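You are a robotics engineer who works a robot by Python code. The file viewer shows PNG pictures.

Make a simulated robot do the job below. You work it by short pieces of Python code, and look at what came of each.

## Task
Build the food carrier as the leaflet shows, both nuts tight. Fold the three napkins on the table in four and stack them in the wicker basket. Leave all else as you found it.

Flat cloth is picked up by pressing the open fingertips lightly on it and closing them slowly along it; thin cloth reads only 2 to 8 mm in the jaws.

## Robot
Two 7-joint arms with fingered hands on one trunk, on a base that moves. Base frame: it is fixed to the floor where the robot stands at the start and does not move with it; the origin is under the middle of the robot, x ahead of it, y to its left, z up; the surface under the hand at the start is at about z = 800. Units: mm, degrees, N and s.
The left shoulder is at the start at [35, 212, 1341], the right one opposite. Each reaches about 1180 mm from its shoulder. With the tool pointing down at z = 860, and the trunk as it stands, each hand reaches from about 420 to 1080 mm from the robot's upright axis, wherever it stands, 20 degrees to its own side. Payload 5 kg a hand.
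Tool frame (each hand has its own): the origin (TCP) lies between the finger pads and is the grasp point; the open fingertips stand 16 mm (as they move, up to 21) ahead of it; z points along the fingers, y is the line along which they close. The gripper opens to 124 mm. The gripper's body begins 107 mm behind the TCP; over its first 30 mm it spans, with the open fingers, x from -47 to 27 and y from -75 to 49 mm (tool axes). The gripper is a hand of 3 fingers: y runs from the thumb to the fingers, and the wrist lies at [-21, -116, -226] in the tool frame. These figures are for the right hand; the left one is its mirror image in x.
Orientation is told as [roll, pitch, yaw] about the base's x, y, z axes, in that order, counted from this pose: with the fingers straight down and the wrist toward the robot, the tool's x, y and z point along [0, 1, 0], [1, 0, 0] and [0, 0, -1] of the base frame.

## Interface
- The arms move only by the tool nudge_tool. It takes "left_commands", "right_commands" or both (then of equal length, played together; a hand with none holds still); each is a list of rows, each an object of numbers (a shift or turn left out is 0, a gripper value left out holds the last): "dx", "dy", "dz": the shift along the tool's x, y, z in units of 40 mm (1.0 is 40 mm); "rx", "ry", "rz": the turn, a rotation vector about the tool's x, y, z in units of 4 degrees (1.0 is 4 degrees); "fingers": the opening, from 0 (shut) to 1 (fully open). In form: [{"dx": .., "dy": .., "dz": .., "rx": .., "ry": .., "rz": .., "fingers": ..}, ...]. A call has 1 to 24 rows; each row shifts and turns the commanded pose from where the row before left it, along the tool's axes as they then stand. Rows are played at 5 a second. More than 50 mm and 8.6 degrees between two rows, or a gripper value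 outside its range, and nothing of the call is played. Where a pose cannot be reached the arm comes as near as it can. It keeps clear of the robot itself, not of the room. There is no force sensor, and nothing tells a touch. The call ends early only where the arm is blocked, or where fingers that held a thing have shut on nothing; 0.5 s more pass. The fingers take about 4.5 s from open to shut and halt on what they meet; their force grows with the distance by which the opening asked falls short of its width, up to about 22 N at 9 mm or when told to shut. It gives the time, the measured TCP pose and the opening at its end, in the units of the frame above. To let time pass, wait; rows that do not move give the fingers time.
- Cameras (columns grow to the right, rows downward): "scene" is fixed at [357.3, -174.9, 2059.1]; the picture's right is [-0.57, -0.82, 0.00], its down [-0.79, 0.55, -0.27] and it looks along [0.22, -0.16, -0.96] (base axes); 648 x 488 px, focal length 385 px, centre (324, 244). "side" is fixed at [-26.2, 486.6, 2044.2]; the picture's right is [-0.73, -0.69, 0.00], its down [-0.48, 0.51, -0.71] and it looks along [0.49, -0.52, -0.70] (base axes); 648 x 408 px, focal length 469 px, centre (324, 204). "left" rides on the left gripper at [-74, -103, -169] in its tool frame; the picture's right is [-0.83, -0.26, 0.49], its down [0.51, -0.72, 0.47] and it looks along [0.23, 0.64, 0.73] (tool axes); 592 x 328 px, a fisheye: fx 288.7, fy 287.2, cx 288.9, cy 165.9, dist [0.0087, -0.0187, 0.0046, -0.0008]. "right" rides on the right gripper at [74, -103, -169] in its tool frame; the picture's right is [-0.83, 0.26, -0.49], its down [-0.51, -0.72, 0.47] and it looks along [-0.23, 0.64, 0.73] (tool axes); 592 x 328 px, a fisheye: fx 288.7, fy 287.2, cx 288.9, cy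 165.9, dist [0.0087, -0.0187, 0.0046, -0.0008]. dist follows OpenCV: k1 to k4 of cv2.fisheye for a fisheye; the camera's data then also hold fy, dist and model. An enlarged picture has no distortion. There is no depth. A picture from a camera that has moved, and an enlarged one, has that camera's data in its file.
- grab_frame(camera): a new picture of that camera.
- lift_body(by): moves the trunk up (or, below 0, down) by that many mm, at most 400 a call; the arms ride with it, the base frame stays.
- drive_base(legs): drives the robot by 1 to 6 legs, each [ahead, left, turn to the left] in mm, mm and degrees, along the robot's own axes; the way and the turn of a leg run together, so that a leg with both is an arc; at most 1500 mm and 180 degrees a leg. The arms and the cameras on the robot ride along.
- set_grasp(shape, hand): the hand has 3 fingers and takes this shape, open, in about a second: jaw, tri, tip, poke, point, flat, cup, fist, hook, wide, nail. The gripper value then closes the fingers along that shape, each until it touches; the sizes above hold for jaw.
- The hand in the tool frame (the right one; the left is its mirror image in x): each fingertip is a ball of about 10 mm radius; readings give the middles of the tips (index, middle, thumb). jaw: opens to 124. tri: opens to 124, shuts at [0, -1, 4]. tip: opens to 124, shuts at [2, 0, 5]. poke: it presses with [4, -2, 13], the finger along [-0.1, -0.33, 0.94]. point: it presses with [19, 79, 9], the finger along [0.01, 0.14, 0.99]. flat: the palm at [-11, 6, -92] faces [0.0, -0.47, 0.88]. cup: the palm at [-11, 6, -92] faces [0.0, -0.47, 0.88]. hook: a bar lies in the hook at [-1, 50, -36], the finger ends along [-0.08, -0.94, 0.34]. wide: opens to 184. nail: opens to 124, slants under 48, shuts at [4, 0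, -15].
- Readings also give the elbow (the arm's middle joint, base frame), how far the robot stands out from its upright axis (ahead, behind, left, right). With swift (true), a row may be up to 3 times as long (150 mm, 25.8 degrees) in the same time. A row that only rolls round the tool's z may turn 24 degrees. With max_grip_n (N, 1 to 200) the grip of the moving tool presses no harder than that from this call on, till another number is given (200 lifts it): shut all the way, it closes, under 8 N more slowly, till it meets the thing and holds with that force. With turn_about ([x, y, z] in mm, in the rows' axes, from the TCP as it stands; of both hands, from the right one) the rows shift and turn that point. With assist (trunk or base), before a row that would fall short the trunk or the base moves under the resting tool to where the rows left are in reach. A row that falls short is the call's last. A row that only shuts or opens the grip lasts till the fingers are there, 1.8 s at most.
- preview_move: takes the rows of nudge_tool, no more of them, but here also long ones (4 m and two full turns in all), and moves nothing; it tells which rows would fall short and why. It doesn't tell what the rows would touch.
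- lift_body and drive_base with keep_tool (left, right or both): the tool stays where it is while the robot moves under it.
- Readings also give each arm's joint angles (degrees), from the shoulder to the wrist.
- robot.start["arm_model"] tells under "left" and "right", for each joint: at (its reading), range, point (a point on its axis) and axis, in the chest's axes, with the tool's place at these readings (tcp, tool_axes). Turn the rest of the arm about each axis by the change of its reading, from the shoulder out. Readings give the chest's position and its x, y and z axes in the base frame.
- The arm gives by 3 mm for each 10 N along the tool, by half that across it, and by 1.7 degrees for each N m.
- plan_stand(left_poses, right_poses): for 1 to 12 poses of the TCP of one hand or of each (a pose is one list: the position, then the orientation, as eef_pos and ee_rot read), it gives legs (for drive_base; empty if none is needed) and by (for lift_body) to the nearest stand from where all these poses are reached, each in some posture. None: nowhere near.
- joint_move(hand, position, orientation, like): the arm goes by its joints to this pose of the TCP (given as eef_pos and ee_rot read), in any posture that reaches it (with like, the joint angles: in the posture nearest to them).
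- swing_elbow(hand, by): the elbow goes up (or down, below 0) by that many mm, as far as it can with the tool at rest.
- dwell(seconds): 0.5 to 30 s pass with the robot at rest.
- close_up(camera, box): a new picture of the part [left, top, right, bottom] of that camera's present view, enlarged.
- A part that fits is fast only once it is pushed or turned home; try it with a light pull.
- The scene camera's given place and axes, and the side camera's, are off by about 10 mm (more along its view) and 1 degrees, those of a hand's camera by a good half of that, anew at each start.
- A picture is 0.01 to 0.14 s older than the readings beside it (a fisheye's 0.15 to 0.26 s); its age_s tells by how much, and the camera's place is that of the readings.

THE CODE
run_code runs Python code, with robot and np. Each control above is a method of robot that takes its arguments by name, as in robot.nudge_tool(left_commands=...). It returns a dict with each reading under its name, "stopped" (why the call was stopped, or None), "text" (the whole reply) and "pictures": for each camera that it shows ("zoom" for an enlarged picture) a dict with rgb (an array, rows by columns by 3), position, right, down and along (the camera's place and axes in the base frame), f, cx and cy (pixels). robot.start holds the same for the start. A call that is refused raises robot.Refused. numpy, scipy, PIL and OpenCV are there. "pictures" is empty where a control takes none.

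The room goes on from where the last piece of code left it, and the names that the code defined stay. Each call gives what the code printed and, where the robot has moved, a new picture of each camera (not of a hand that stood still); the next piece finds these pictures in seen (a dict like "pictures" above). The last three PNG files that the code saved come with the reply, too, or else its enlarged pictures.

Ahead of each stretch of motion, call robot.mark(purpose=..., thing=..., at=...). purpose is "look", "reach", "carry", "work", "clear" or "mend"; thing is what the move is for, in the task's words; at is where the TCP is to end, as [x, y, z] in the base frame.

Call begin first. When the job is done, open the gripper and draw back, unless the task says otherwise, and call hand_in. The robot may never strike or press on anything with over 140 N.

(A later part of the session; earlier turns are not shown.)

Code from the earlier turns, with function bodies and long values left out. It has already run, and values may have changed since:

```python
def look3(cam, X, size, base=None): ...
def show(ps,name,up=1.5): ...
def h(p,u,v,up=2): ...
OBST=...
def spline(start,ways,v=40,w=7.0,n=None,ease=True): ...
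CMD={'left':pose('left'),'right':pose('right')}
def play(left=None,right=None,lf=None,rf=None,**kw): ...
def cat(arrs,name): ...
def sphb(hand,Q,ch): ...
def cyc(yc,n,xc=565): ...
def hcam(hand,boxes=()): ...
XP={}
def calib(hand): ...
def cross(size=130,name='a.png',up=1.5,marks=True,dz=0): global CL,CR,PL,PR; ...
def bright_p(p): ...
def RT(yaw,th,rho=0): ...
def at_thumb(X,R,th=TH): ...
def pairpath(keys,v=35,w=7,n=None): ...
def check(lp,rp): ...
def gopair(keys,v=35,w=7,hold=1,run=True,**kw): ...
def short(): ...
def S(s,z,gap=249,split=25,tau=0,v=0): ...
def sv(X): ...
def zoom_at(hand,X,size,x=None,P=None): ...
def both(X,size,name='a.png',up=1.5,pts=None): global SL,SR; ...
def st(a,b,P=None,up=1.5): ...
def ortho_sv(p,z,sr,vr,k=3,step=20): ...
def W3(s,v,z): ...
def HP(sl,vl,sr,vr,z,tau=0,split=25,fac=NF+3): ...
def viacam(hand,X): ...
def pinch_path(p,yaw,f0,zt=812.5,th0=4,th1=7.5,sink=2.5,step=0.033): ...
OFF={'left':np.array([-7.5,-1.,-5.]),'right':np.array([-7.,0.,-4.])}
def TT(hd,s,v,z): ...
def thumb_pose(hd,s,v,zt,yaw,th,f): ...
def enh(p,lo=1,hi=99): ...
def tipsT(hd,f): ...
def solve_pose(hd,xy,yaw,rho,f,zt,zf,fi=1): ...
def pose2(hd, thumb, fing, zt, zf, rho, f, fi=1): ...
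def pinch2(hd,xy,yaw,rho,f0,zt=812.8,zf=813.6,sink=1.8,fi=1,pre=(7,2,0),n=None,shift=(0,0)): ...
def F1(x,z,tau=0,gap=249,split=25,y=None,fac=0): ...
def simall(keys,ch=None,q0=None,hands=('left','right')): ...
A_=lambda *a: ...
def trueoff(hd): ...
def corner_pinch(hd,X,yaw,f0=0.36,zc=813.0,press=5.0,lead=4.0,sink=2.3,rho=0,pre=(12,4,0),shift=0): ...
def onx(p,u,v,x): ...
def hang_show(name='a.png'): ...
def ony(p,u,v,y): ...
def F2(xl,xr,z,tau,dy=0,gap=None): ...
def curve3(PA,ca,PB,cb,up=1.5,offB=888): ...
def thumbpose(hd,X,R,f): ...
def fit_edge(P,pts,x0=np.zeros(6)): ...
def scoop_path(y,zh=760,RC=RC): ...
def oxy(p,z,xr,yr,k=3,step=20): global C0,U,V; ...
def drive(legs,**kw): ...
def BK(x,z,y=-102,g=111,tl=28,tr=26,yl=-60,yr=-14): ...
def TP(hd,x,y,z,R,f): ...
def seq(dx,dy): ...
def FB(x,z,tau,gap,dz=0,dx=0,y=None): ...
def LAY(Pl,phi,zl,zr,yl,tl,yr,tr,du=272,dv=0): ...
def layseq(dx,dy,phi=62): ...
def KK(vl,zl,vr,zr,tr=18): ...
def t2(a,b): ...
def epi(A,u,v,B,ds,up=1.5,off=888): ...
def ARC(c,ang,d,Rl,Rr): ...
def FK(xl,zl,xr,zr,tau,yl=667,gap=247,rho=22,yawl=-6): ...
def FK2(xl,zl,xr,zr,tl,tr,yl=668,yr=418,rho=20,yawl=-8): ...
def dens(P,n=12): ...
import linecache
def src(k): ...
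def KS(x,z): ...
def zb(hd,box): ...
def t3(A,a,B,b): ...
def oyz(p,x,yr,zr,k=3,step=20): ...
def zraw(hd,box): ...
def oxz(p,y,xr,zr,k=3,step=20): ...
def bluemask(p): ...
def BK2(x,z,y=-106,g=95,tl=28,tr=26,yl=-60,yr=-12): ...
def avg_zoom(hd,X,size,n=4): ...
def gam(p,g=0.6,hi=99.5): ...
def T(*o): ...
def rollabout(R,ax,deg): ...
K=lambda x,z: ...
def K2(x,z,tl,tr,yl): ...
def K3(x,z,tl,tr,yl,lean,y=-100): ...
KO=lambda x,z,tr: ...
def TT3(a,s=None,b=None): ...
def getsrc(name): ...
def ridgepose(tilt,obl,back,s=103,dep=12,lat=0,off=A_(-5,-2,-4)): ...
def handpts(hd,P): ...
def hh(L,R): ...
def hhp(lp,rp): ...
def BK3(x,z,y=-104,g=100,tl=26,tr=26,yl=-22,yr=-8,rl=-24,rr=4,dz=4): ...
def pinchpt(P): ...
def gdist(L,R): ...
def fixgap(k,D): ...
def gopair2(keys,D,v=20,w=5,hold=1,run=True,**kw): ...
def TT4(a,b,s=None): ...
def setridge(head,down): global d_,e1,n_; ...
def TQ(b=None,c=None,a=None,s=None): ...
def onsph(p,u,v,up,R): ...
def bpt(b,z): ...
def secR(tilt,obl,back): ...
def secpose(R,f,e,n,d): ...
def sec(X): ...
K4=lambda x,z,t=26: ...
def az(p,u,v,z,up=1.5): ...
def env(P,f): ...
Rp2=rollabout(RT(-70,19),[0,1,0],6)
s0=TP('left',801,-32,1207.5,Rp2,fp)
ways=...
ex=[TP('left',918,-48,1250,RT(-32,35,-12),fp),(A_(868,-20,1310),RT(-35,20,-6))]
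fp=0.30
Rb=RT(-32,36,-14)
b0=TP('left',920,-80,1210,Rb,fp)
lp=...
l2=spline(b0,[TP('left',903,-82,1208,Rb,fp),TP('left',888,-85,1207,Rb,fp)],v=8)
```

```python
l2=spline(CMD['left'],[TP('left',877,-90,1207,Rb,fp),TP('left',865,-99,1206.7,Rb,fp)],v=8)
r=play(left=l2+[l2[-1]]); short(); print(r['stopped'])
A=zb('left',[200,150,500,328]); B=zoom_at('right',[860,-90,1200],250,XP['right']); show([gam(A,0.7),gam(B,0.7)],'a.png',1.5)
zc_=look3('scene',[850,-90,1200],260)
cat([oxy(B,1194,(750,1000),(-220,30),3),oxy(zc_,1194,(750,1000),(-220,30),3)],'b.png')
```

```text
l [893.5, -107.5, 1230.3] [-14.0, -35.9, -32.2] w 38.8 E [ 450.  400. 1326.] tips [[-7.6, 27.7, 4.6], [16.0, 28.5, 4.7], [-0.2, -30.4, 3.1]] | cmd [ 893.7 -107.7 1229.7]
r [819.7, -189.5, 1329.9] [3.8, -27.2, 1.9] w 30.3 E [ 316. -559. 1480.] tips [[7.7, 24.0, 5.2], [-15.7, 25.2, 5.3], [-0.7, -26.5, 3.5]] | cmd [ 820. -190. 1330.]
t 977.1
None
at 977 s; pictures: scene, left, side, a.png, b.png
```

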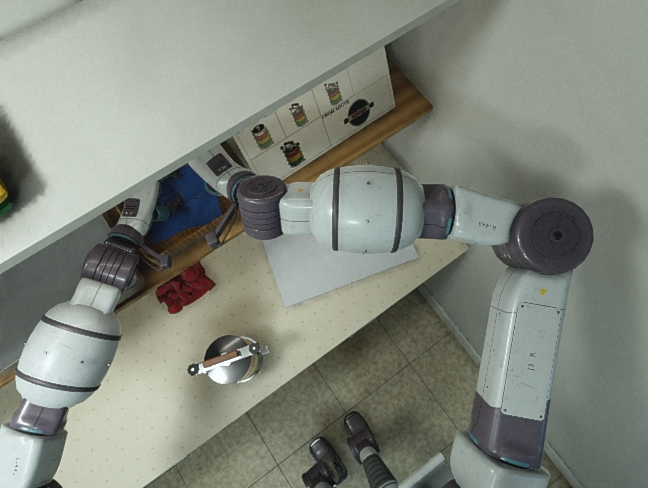

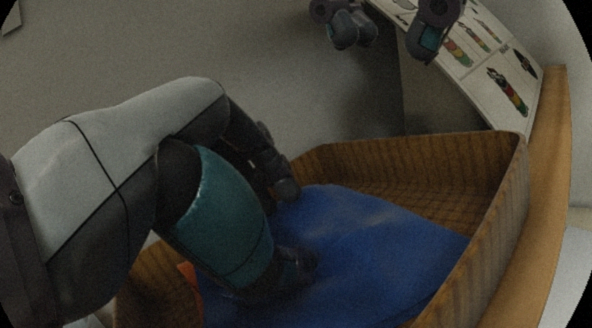

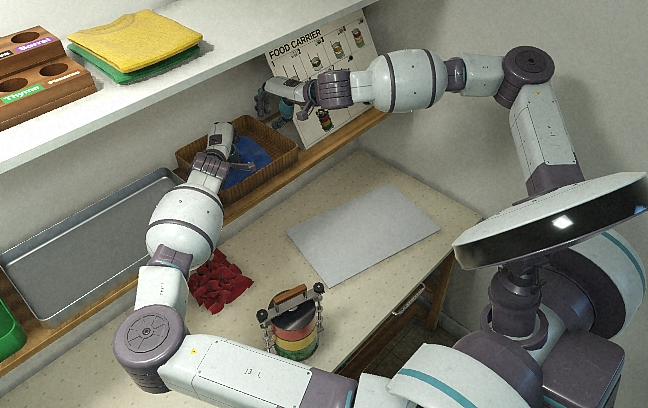

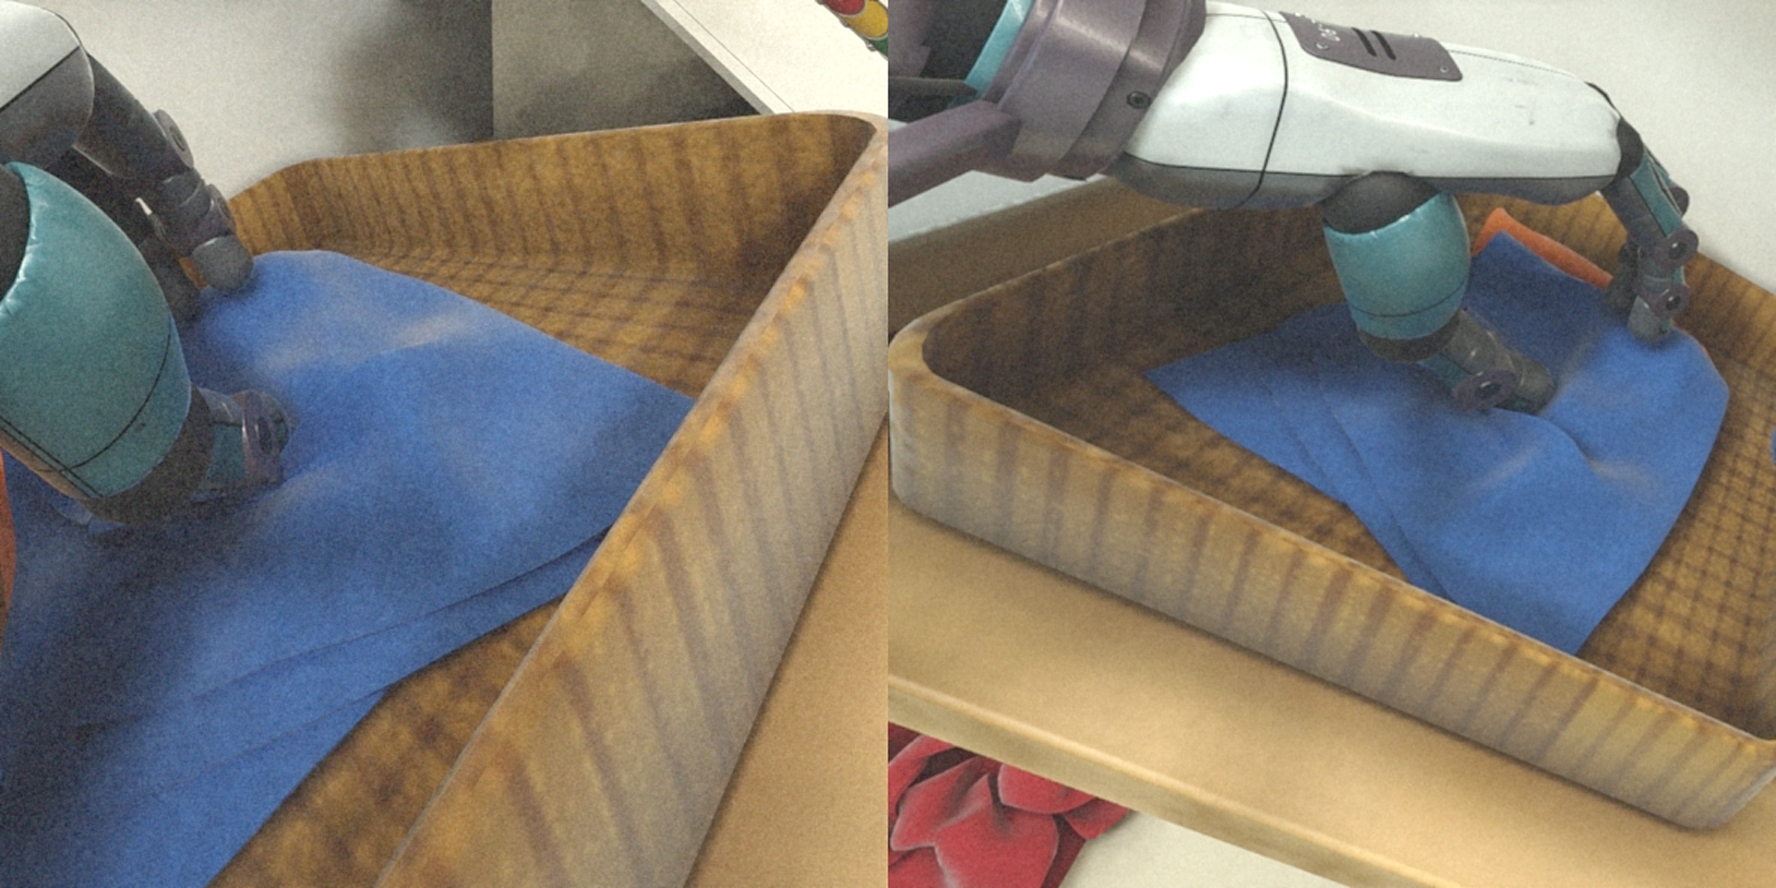

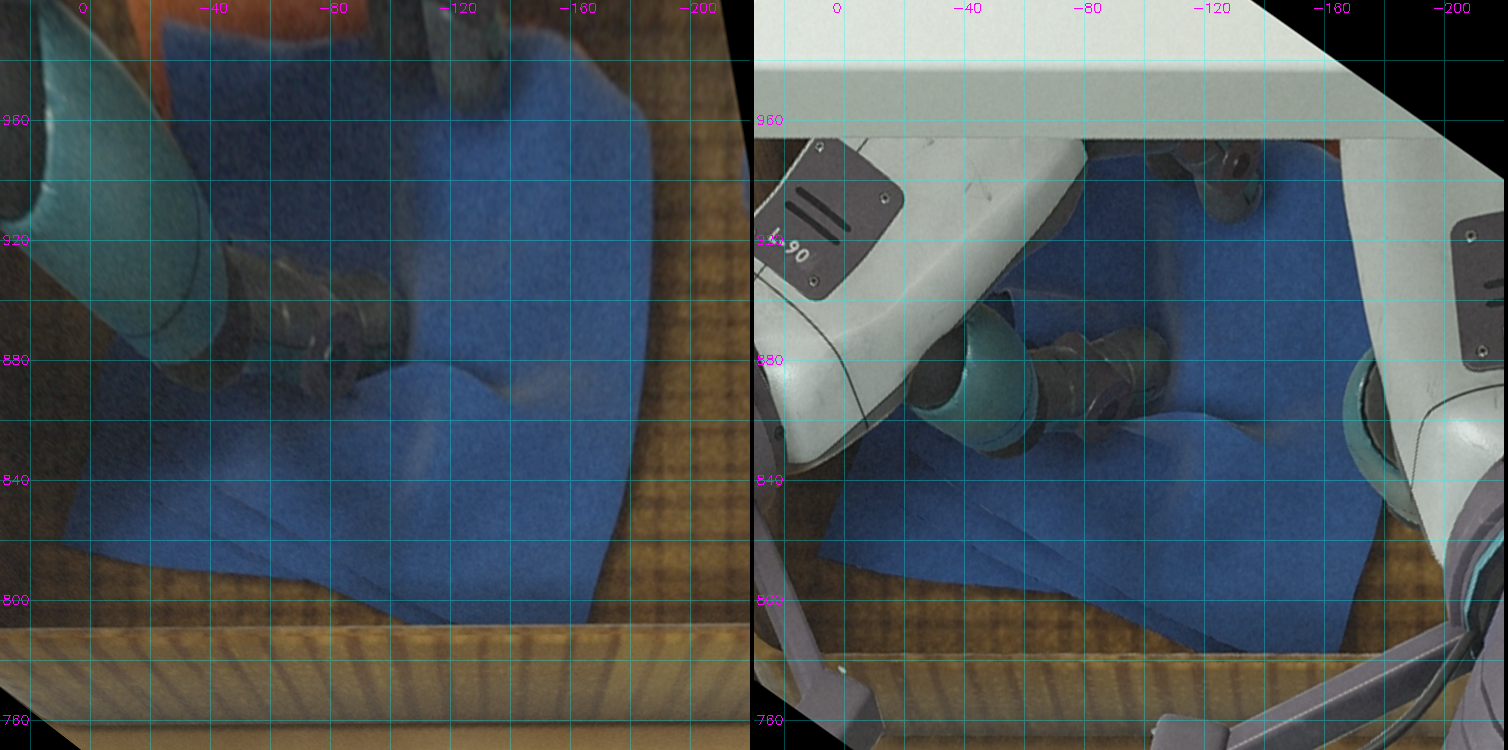

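```python
robot.mark(purpose='clear',thing='blue napkin',at=[820,10,1310])
p,R=CMD['left']
lp=spline(CMD['left'],[(p+A_(-2,0,14),R),(p+A_(-4,4,45),R),(A_(855,-20,1310),RT(-33,22,-6))],v=20)
r=play(left=lp+[lp[-1]]); short()
A=zoom_at('left',[850,-90,1195],240,XP['left']); B=zoom_at('right',[860,-90,1200],250,XP['right']); show([gam(A,0.7),gam(B,0.7)],'a.png',1.5)
zc_=look3('scene',[850,-90,1200],260)
cat([oxy(A,1192,(750,1000),(-220,30),3),oxy(zc_,1192,(750,1000),(-220,30),3)],'b.png')
```

```text
l [855.0, -19.9, 1310.8] [-6.1, -22.1, -32.9] w 38.8 E [ 420.  444. 1420.] tips [[-7.6, 27.7, 4.6], [16.0, 28.5, 4.7], [-0.2, -30.4, 3.1]] | cmd [ 855.  -20. 1310.]
r [819.8, -189.8, 1329.8] [3.8, -27.2, 1.9] w 30.3 E [ 317. -559. 1480.] tips [[7.7, 24.0, 5.2], [-15.7, 25.2, 5.3], [-0.7, -26.5, 3.5]] | cmd [ 820. -190. 1330.]
t 979.5
at 979 s; pictures: scene, left, side, a.png, b.png
```

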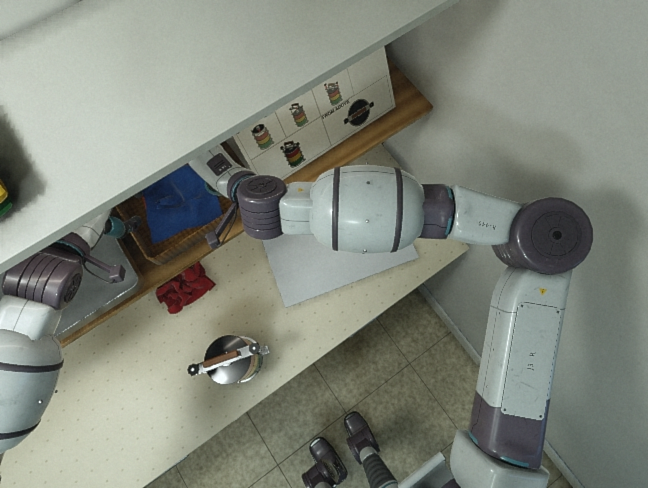

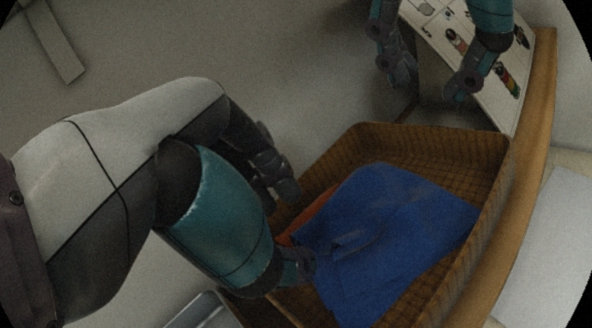

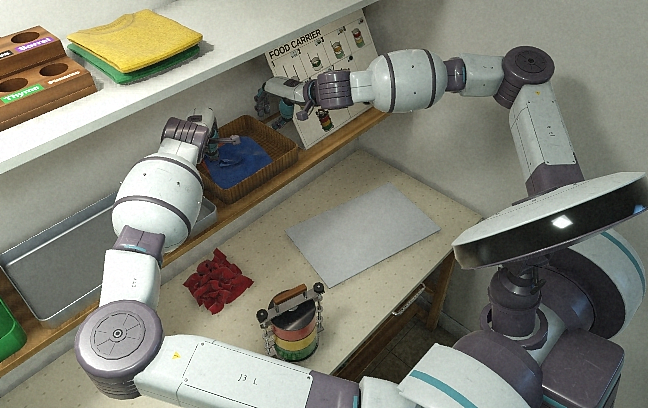

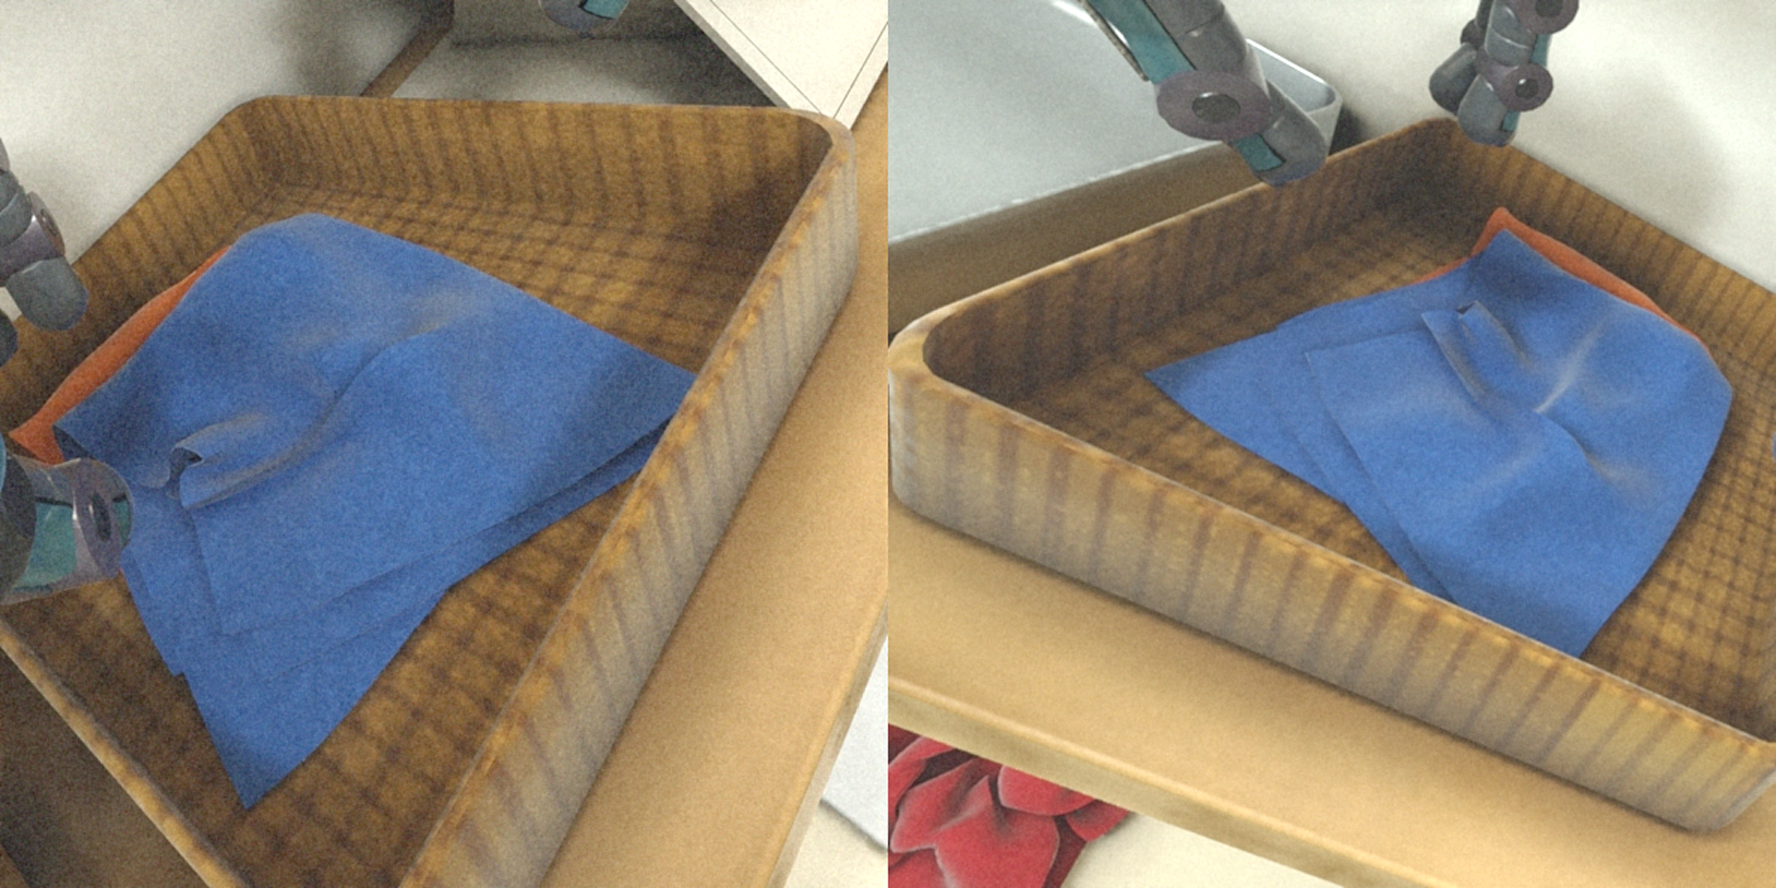

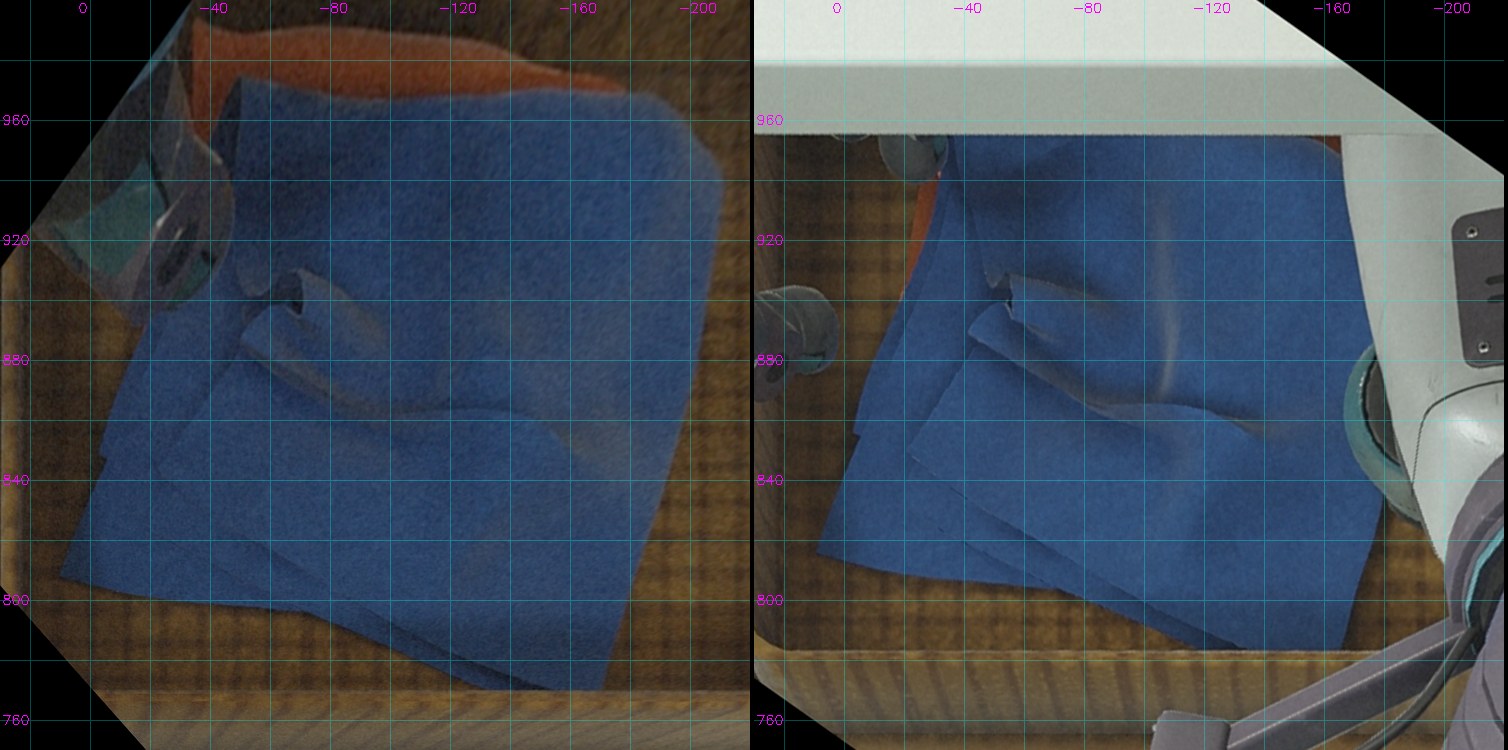

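```python
zs=look3('side',[860,70,810],260); zc_=look3('scene',[820,70,810],260)
show([gam(zs,0.6),gam(zc_,0.6)],'a.png',1.4)
cat([oxy(zs,806,(730,990),(-60,200),3),oxy(zc_,806,(730,990),(-60,200),3)],'b.png')
ks=[k for k in linecache.cache if not k.startswith('/')]
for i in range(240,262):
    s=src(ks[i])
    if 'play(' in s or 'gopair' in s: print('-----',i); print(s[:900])
```

```text
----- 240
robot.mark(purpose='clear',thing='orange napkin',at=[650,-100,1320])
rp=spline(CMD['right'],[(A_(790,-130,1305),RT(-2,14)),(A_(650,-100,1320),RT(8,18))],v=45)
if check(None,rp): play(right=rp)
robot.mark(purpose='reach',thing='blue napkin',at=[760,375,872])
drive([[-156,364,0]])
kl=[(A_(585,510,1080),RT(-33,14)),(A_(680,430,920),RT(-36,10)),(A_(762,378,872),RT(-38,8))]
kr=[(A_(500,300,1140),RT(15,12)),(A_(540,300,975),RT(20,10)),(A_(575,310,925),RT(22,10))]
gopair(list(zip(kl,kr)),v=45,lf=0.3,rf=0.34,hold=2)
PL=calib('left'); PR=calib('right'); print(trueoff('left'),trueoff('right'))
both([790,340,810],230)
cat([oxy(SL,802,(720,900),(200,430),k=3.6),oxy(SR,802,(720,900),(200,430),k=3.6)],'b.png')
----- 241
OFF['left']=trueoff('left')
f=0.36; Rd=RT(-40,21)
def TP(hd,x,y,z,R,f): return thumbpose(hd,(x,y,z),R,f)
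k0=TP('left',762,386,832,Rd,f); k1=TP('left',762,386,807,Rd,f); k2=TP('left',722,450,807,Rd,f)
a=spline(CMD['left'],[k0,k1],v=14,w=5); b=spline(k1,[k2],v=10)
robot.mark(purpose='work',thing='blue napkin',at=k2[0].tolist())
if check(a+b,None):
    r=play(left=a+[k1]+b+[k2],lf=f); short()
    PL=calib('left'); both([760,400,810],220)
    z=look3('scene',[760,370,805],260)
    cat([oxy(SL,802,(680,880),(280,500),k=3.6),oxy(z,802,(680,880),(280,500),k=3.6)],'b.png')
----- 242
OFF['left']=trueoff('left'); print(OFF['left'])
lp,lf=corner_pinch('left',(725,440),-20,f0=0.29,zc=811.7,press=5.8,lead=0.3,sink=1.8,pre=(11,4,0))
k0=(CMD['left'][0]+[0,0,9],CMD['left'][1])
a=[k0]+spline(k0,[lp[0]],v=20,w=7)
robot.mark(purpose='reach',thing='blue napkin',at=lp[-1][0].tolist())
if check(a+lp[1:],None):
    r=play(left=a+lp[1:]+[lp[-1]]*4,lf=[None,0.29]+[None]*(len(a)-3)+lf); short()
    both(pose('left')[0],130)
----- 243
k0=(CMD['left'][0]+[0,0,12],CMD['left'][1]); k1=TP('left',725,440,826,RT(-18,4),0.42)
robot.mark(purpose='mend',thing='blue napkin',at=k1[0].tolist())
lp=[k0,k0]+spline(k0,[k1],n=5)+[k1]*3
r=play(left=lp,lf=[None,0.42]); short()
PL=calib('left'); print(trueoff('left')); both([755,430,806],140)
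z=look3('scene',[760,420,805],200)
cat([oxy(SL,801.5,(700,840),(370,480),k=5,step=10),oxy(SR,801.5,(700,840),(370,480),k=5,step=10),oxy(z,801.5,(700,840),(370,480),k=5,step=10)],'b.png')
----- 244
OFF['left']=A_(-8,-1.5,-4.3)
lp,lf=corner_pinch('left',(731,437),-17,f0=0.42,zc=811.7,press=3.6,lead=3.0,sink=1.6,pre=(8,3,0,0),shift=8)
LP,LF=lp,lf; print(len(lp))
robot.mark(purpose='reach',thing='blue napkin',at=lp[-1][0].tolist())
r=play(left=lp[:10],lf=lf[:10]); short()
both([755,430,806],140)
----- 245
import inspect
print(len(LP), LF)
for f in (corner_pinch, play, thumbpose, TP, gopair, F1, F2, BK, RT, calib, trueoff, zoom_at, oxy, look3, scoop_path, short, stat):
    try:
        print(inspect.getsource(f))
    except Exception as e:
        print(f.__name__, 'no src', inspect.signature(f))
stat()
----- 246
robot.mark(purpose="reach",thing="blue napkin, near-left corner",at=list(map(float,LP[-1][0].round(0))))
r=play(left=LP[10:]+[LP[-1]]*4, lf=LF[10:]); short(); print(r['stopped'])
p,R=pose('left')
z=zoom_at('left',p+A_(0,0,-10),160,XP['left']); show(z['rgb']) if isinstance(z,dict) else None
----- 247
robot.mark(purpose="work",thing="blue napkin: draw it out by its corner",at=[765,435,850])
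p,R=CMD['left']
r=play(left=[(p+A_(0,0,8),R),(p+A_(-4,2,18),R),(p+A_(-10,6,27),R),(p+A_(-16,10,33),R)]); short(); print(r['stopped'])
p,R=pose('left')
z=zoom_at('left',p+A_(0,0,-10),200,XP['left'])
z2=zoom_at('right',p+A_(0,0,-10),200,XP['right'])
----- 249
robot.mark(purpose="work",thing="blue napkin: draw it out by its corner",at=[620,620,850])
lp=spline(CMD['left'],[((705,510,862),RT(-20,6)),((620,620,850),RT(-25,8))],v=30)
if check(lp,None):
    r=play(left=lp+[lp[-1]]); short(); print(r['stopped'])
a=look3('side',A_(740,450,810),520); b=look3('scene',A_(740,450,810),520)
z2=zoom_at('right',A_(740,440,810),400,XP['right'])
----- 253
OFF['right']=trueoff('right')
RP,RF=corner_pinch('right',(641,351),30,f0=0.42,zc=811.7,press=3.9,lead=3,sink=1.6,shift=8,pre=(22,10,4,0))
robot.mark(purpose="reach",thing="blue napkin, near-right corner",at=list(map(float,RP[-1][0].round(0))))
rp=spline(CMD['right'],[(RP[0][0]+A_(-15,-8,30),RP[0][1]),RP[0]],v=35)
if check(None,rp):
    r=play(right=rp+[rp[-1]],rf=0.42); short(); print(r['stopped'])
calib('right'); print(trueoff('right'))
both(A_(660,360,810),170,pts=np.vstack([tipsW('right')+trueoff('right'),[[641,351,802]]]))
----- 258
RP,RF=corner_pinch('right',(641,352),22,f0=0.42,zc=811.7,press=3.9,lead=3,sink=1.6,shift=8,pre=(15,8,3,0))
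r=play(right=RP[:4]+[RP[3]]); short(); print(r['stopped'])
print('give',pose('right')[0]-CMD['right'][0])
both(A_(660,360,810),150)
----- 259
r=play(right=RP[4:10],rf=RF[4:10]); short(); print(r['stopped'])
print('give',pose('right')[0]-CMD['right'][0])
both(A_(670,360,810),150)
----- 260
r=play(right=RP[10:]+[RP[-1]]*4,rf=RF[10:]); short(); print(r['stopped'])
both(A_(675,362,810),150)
at 979 s; pictures: a.png, b.png
```

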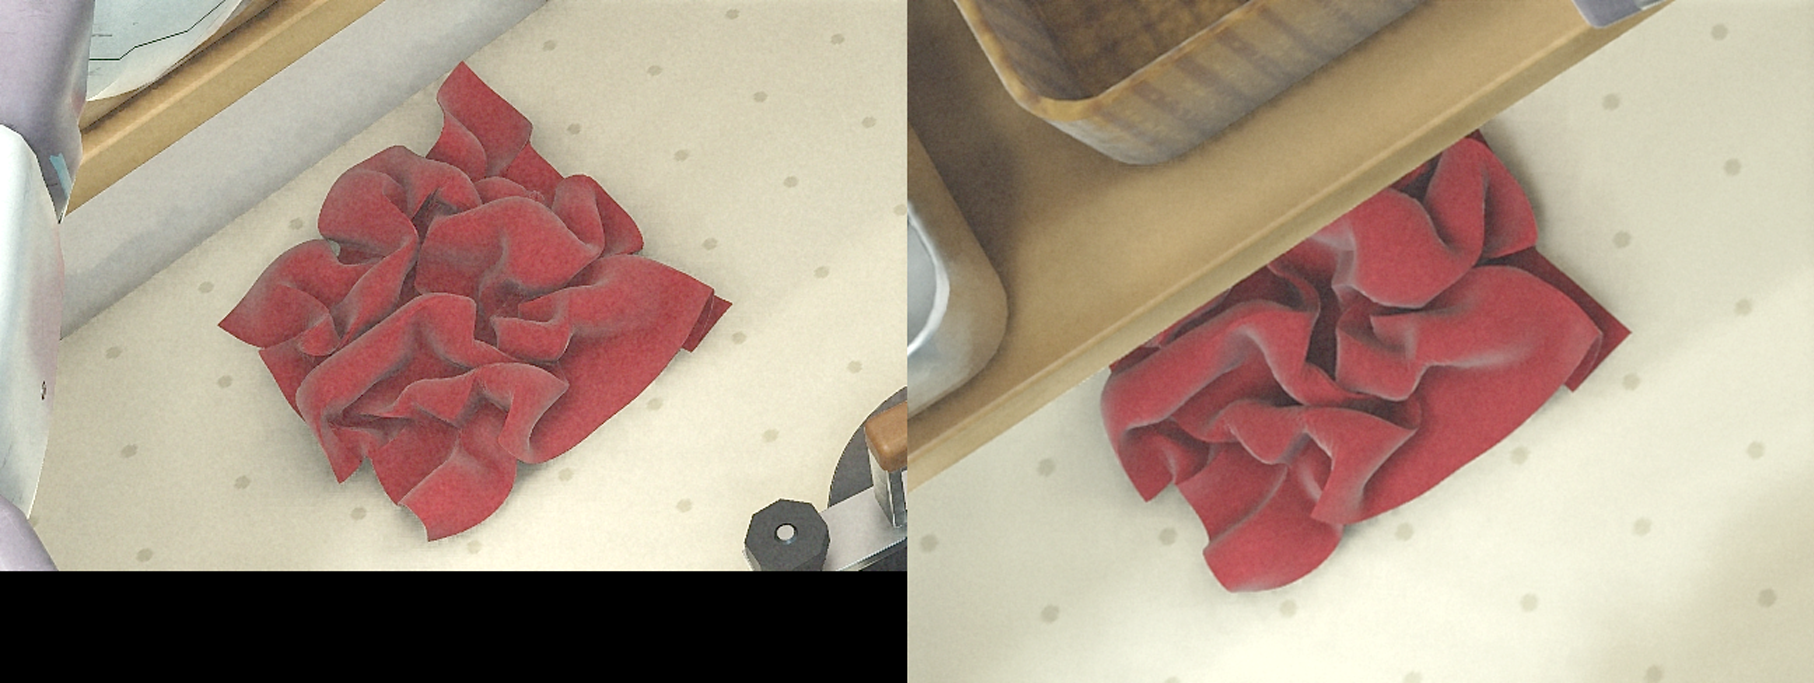

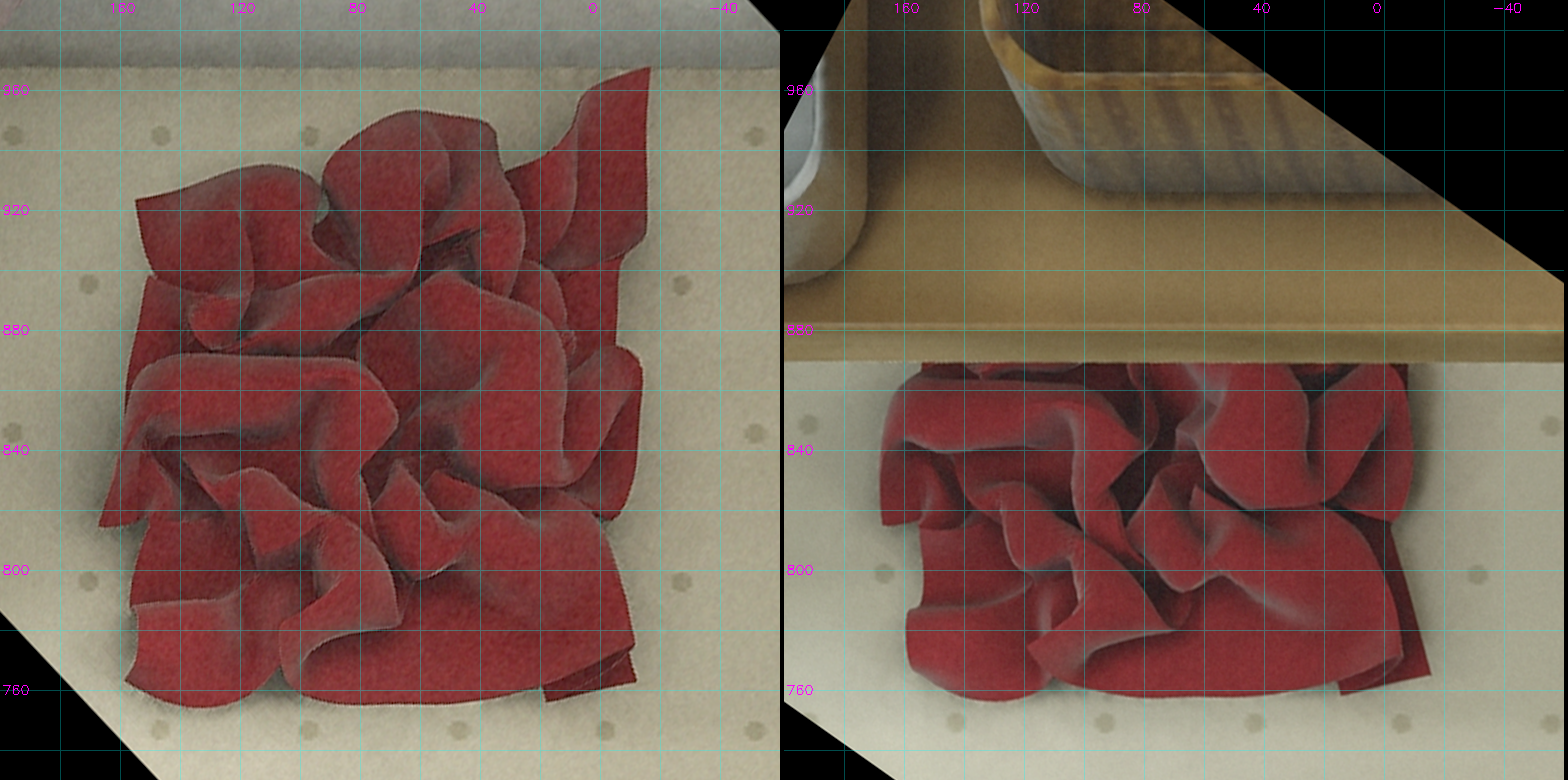

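```python
print({k:v for k,v in OBST.items()})
OFF['left']=A_(-8,-1,-3); OFF['right']=A_(-6,-1,-6)
kl=[(A_(720,110,1300),RT(-28,22,-4)),(A_(655,215,1180),RT(-25,20)),(A_(680,205,1000),RT(-22,16)),(A_(772,152,868),RT(-18,10))]
kr=[(A_(700,-180,1310),RT(8,24,2)),(A_(650,-165,1180),RT(14,22)),(A_(680,-125,1000),RT(20,18)),(A_(748,-62,895),RT(24,12))]
simall([('k%d'%i,k) for i,k in enumerate(zip(kl,kr))]+[('pin',((A_(790,142,818),RT(-18,4)),(A_(795,10,818),RT(22,4)))),('pull',((A_(770,290,850),RT(-18,6)),None))])
lp,rp=pairpath(list(zip(kl,kr)),45,7); print(len(lp),hhp(lp,rp))
```

```text
{'shelf': ([728, -790, 1157], [1000, 1500, 1180]), 'upshelf': ([676, -790, 1598], [1000, 1500, 1620]), 'wallR': ([-2000, -1500, 0], [2000, -792, 2500]), 'wallB': ([975, -2000, 0], [2000, 2000, 2500]), 'table': ([376, -790, 700], [975, 1500, 803]), 'basket': ([746, -240, 1178], [988, 30, 1229]), 'tray': ([738, 65, 1178], [985, 600, 1218]), 'carrier': ([455, -20, 800], [585, 115, 998]), 'handle': ([500, 0, 998], [540, 98, 1043]), 'nutL': ([522, 110, 800], [558, 146, 1014]), 'nutR': ([480, -50, 800], [516, -15, 1014]), 'leaf0': ([770, -700, 1178], [985, -275, 1250]), 'leaf1': ([795, -700, 1178], [985, -275, 1320]), 'leaf2': ([820, -700, 1178], [985, -275, 1390]), 'leaf3': ([845, -700, 1178], [985, -275, 1460]), 'leaf4': ([870, -700, 1178], [985, -275, 1520])}
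l k0      err   0 clr   60 upshelf @0/6 mg  31 j4 q [120, 57, -93, 113, 69, -44, 42] E [299, 580, 1412]
l k1      err   0 clr   86 tray    @5/6 mg  19 j4 q [113, 72, -97, 124, 55, -41, 45] E [200, 643, 1361]
l k2      err   0 clr   30 shelf   @4/6 mg  20 j4 q [97, 65, -101, 117, 33, -37, 61] E [252, 616, 1302]
l k3      err   0 clr   22 carrier @4/6 mg  29 j4 q [90, 47, -102, 95, 32, -36, 65] E [358, 521, 1242]
l pin     err   0 clr   34 carrier @0/2 mg  40 j3 q [91, 41, -106, 85, 42, -33, 59] E [390, 480, 1236]
l pull    err   0 clr   48 carrier @0/5 mg  36 j3 q [96, 54, -111, 89, 49, -24, 48] E [320, 565, 1277]
r k0      err   0 clr   56 leaf2   @0/5 mg  23 j4 q [134, 56, -108, 121, 51, -55, 73] E [262, -604, 1475]
r k1      err   0 clr   98 basket  @4/5 mg  15 j4 q [125, 59, -112, 129, 36, -53, 79] E [264, -618, 1422]
r k2      err   0 clr   35 shelf   @4/6 mg  15 j4 q [108, 50, -115, 118, 20, -44, 85] E [332, -573, 1343]
r k3      err   0 clr   29 carrier @4/5 mg  28 j4 q [103, 35, -118, 98, 25, -35, 82] E [410, -478, 1306]
r pin     err   0 clr   18 carrier @0/4 mg  24 j3 q [101, 19, -123, 78, 42, -31, 76] E [464, -354, 1284]
18 (128, 'cam', 'cam')
at 979 s; pictures: none, as the robot has not moved
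```

```python
robot.mark(purpose='reach',thing='red napkin, near-left corner',at=[790,142,818])
gopair(list(zip(kl,kr)),v=42,w=7,hold=2,lf=0.32,rf=0.34)
PL=calib('left'); PR=calib('right'); OFF['left']=trueoff('left'); OFF['right']=trueoff('right'); print(OFF)
A=zoom_at('left',[780,135,808],130,XP['left']); B=zoom_at('right',[785,10,808],150,XP['right']); show([gam(A,0.6),gam(B,0.6)],'a.png',1.5)
A2=zoom_at('right',[780,135,808],130,XP['right']); B2=zoom_at('left',[785,10,808],150,XP['left']); show([gam(A2,0.6),gam(B2,0.6)],'b.png',1.5)
```

```text
rows 19
L err   0 clr   20 carrier @17/19 mg  19 j4 q [90, 47, -102, 95, 31, -35, 65] E [358, 521, 1243]
R err   0 clr   29 carrier @18/19 mg  15 j4 q [103, 35, -118, 98, 25, -35, 82] E [410, -478, 1307]
l [772.6, 151.7, 868.5] [-0.2, -10.0, -18.2] w 40.1 E [ 356.  521. 1239.] tips [[-8.0, 29.1, 4.7], [16.0, 30.2, 4.6], [-0.2, -30.4, 3.1]] | cmd [772. 152. 868.]
r [748.5, -62.6, 894.3] [-0.2, -12.0, 24.1] w 42.5 E [ 410. -477. 1309.] tips [[7.8, 29.8, 4.5], [-15.4, 30.8, 5.6], [-0.1, -31.0, 3.4]] | cmd [748. -62. 895.]
t 984.1
left pnp [-2.7  0.  -3.8  0.5  0.2 -0. ] 23 0.66
right pnp [-6.4 -1.8  1.4 -0.9  0.7  0.2] 36 0.56
{'left': array([-8.45, -1.07, -3.89]), 'right': array([-3.98, -0.63, -5.35])}
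at 984 s; pictures: scene, right, left, side, a.png, b.png
```

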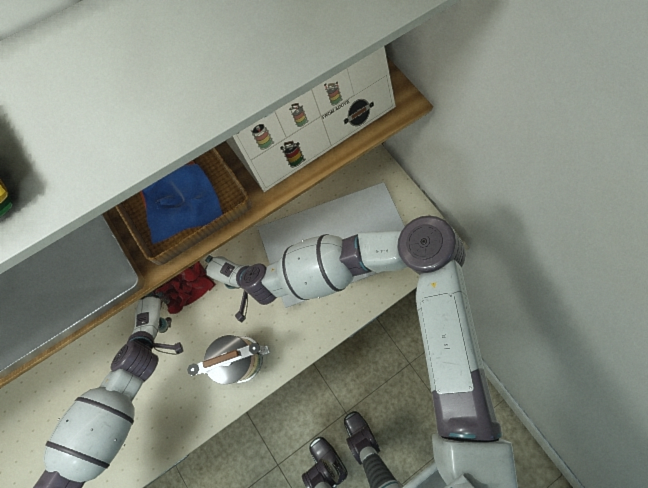

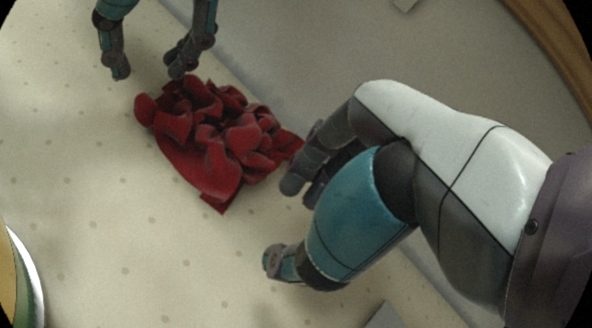

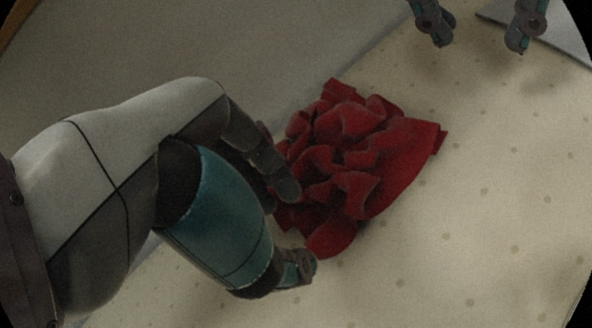

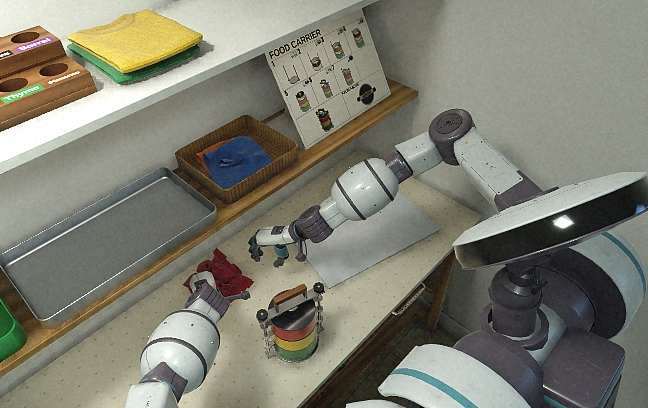

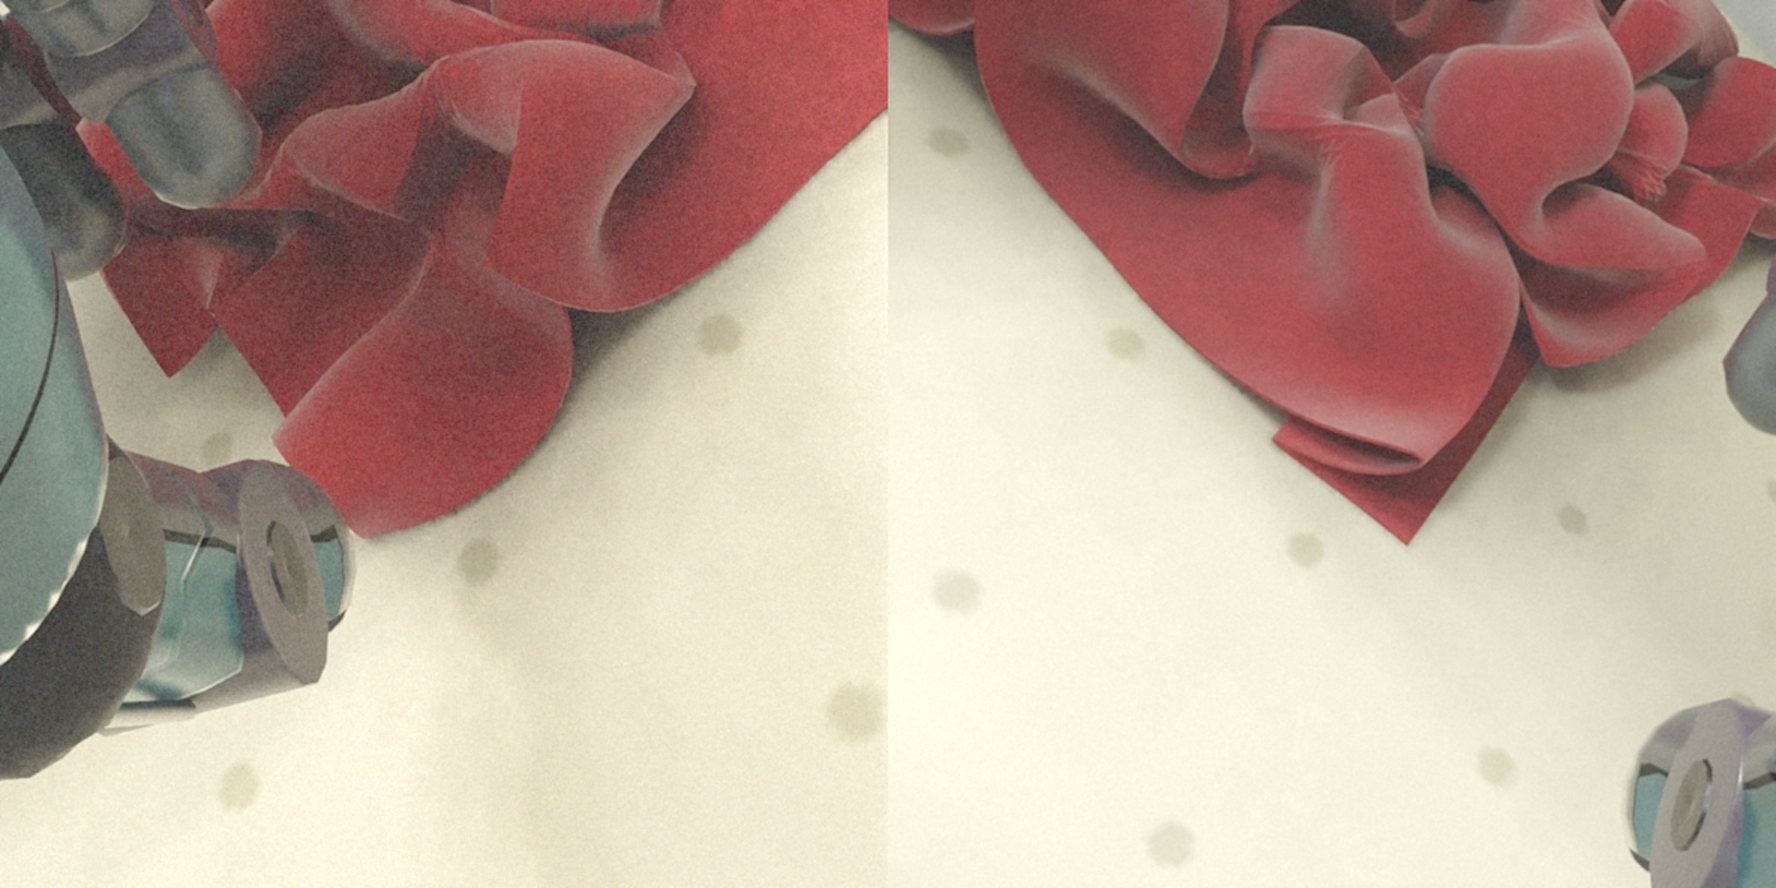

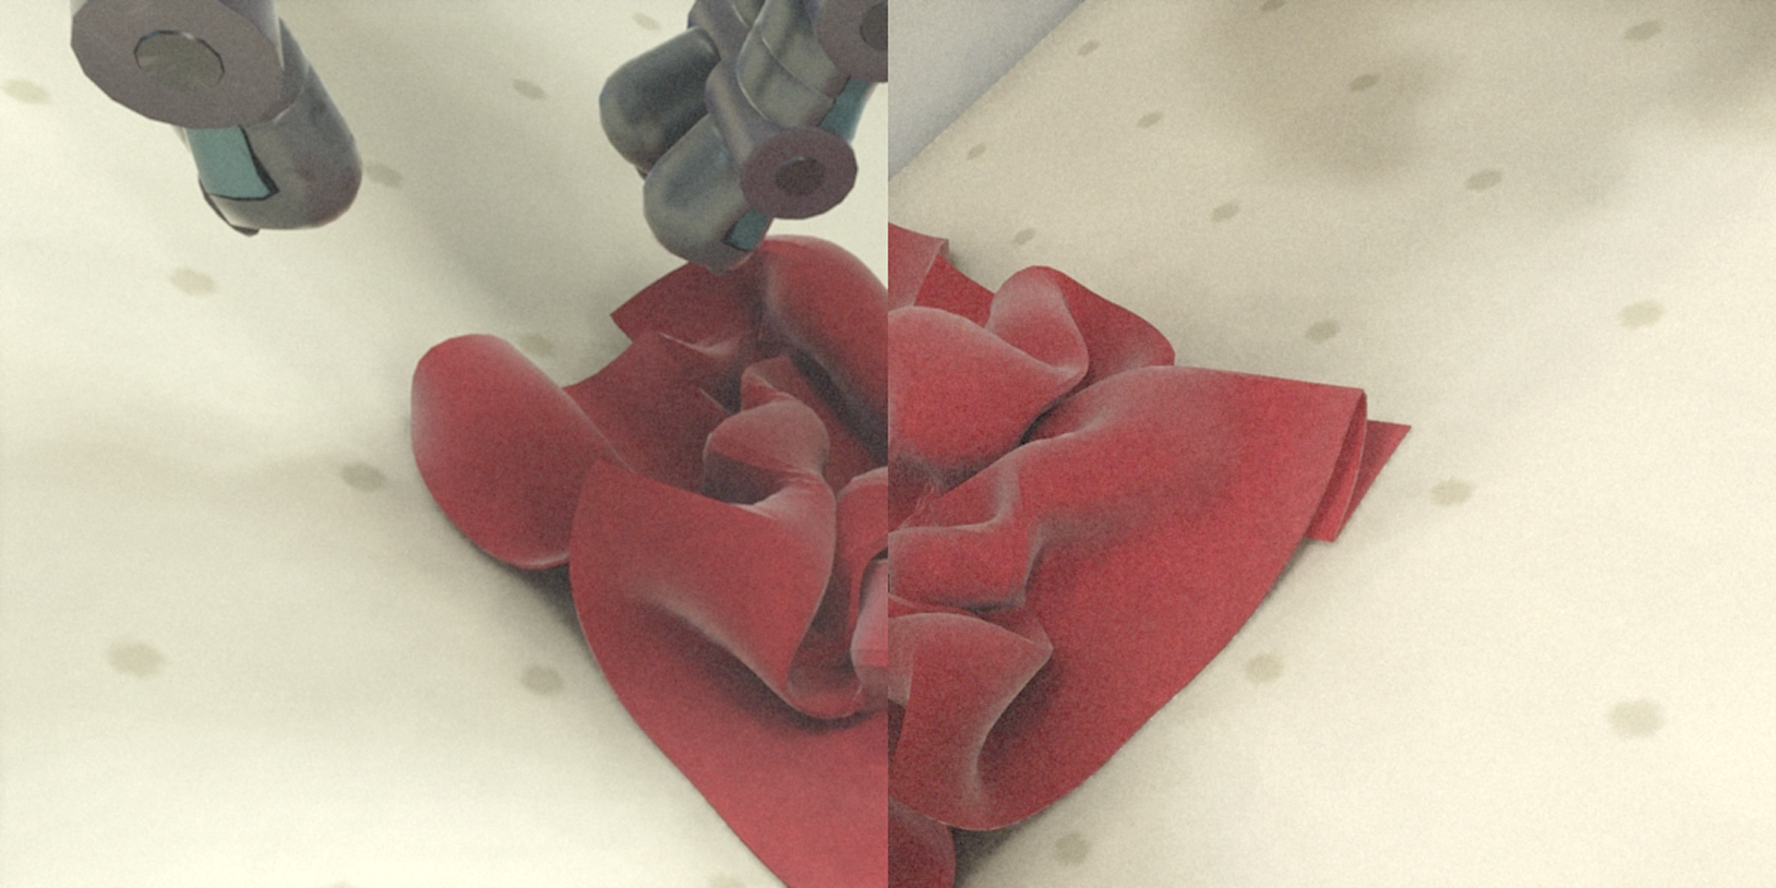

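```python
gp=A_(763,157,801)
T(h(A,273,440,1.5),h(A2,478,335,1.5)); T(h(A,213,312,1.5),h(A2,632,345,1.5)); T(h(A,487,264,1.5),h(A2,597,462,1.5)); T(h(A,168,377,1.5),h(A2,611,315,1.5)); T(h(A,573,345,1.5),h(A2,540,568,1.5))
print('corner',az(A,365,537,801).round(),'valley edge',az(A2,567,388,802).round(), az(A,470,500,801).round())
print('right corner',az(B,1407-888,545,801).round(),az(B2,1411-888,426,801).round())
cat([oxy(A,806,(735,835),(90,180),6,10),oxy(A2,806,(735,835),(90,180),6,10)],'a.png')
```

```text
[778.  157.1 817.1] [0.8, 0.8] d from grip 22
[809.6 153.2 813.4] [1.5, 1.5] d from grip 48
[767.  113.9 828.9] [0.5, 0.5] d from grip 51
[816.3 168.3 804.9] [0.6, 0.6] d from grip 55
[761.5 112.3 806.1] [0.2, 0.2] d from grip 45
corner [766. 157. 801.] valley edge [798. 154. 802.] [758. 140. 801.]
right corner [766. -15. 801.] [766. -14. 801.]
at 984 s; pictures: a.png
```

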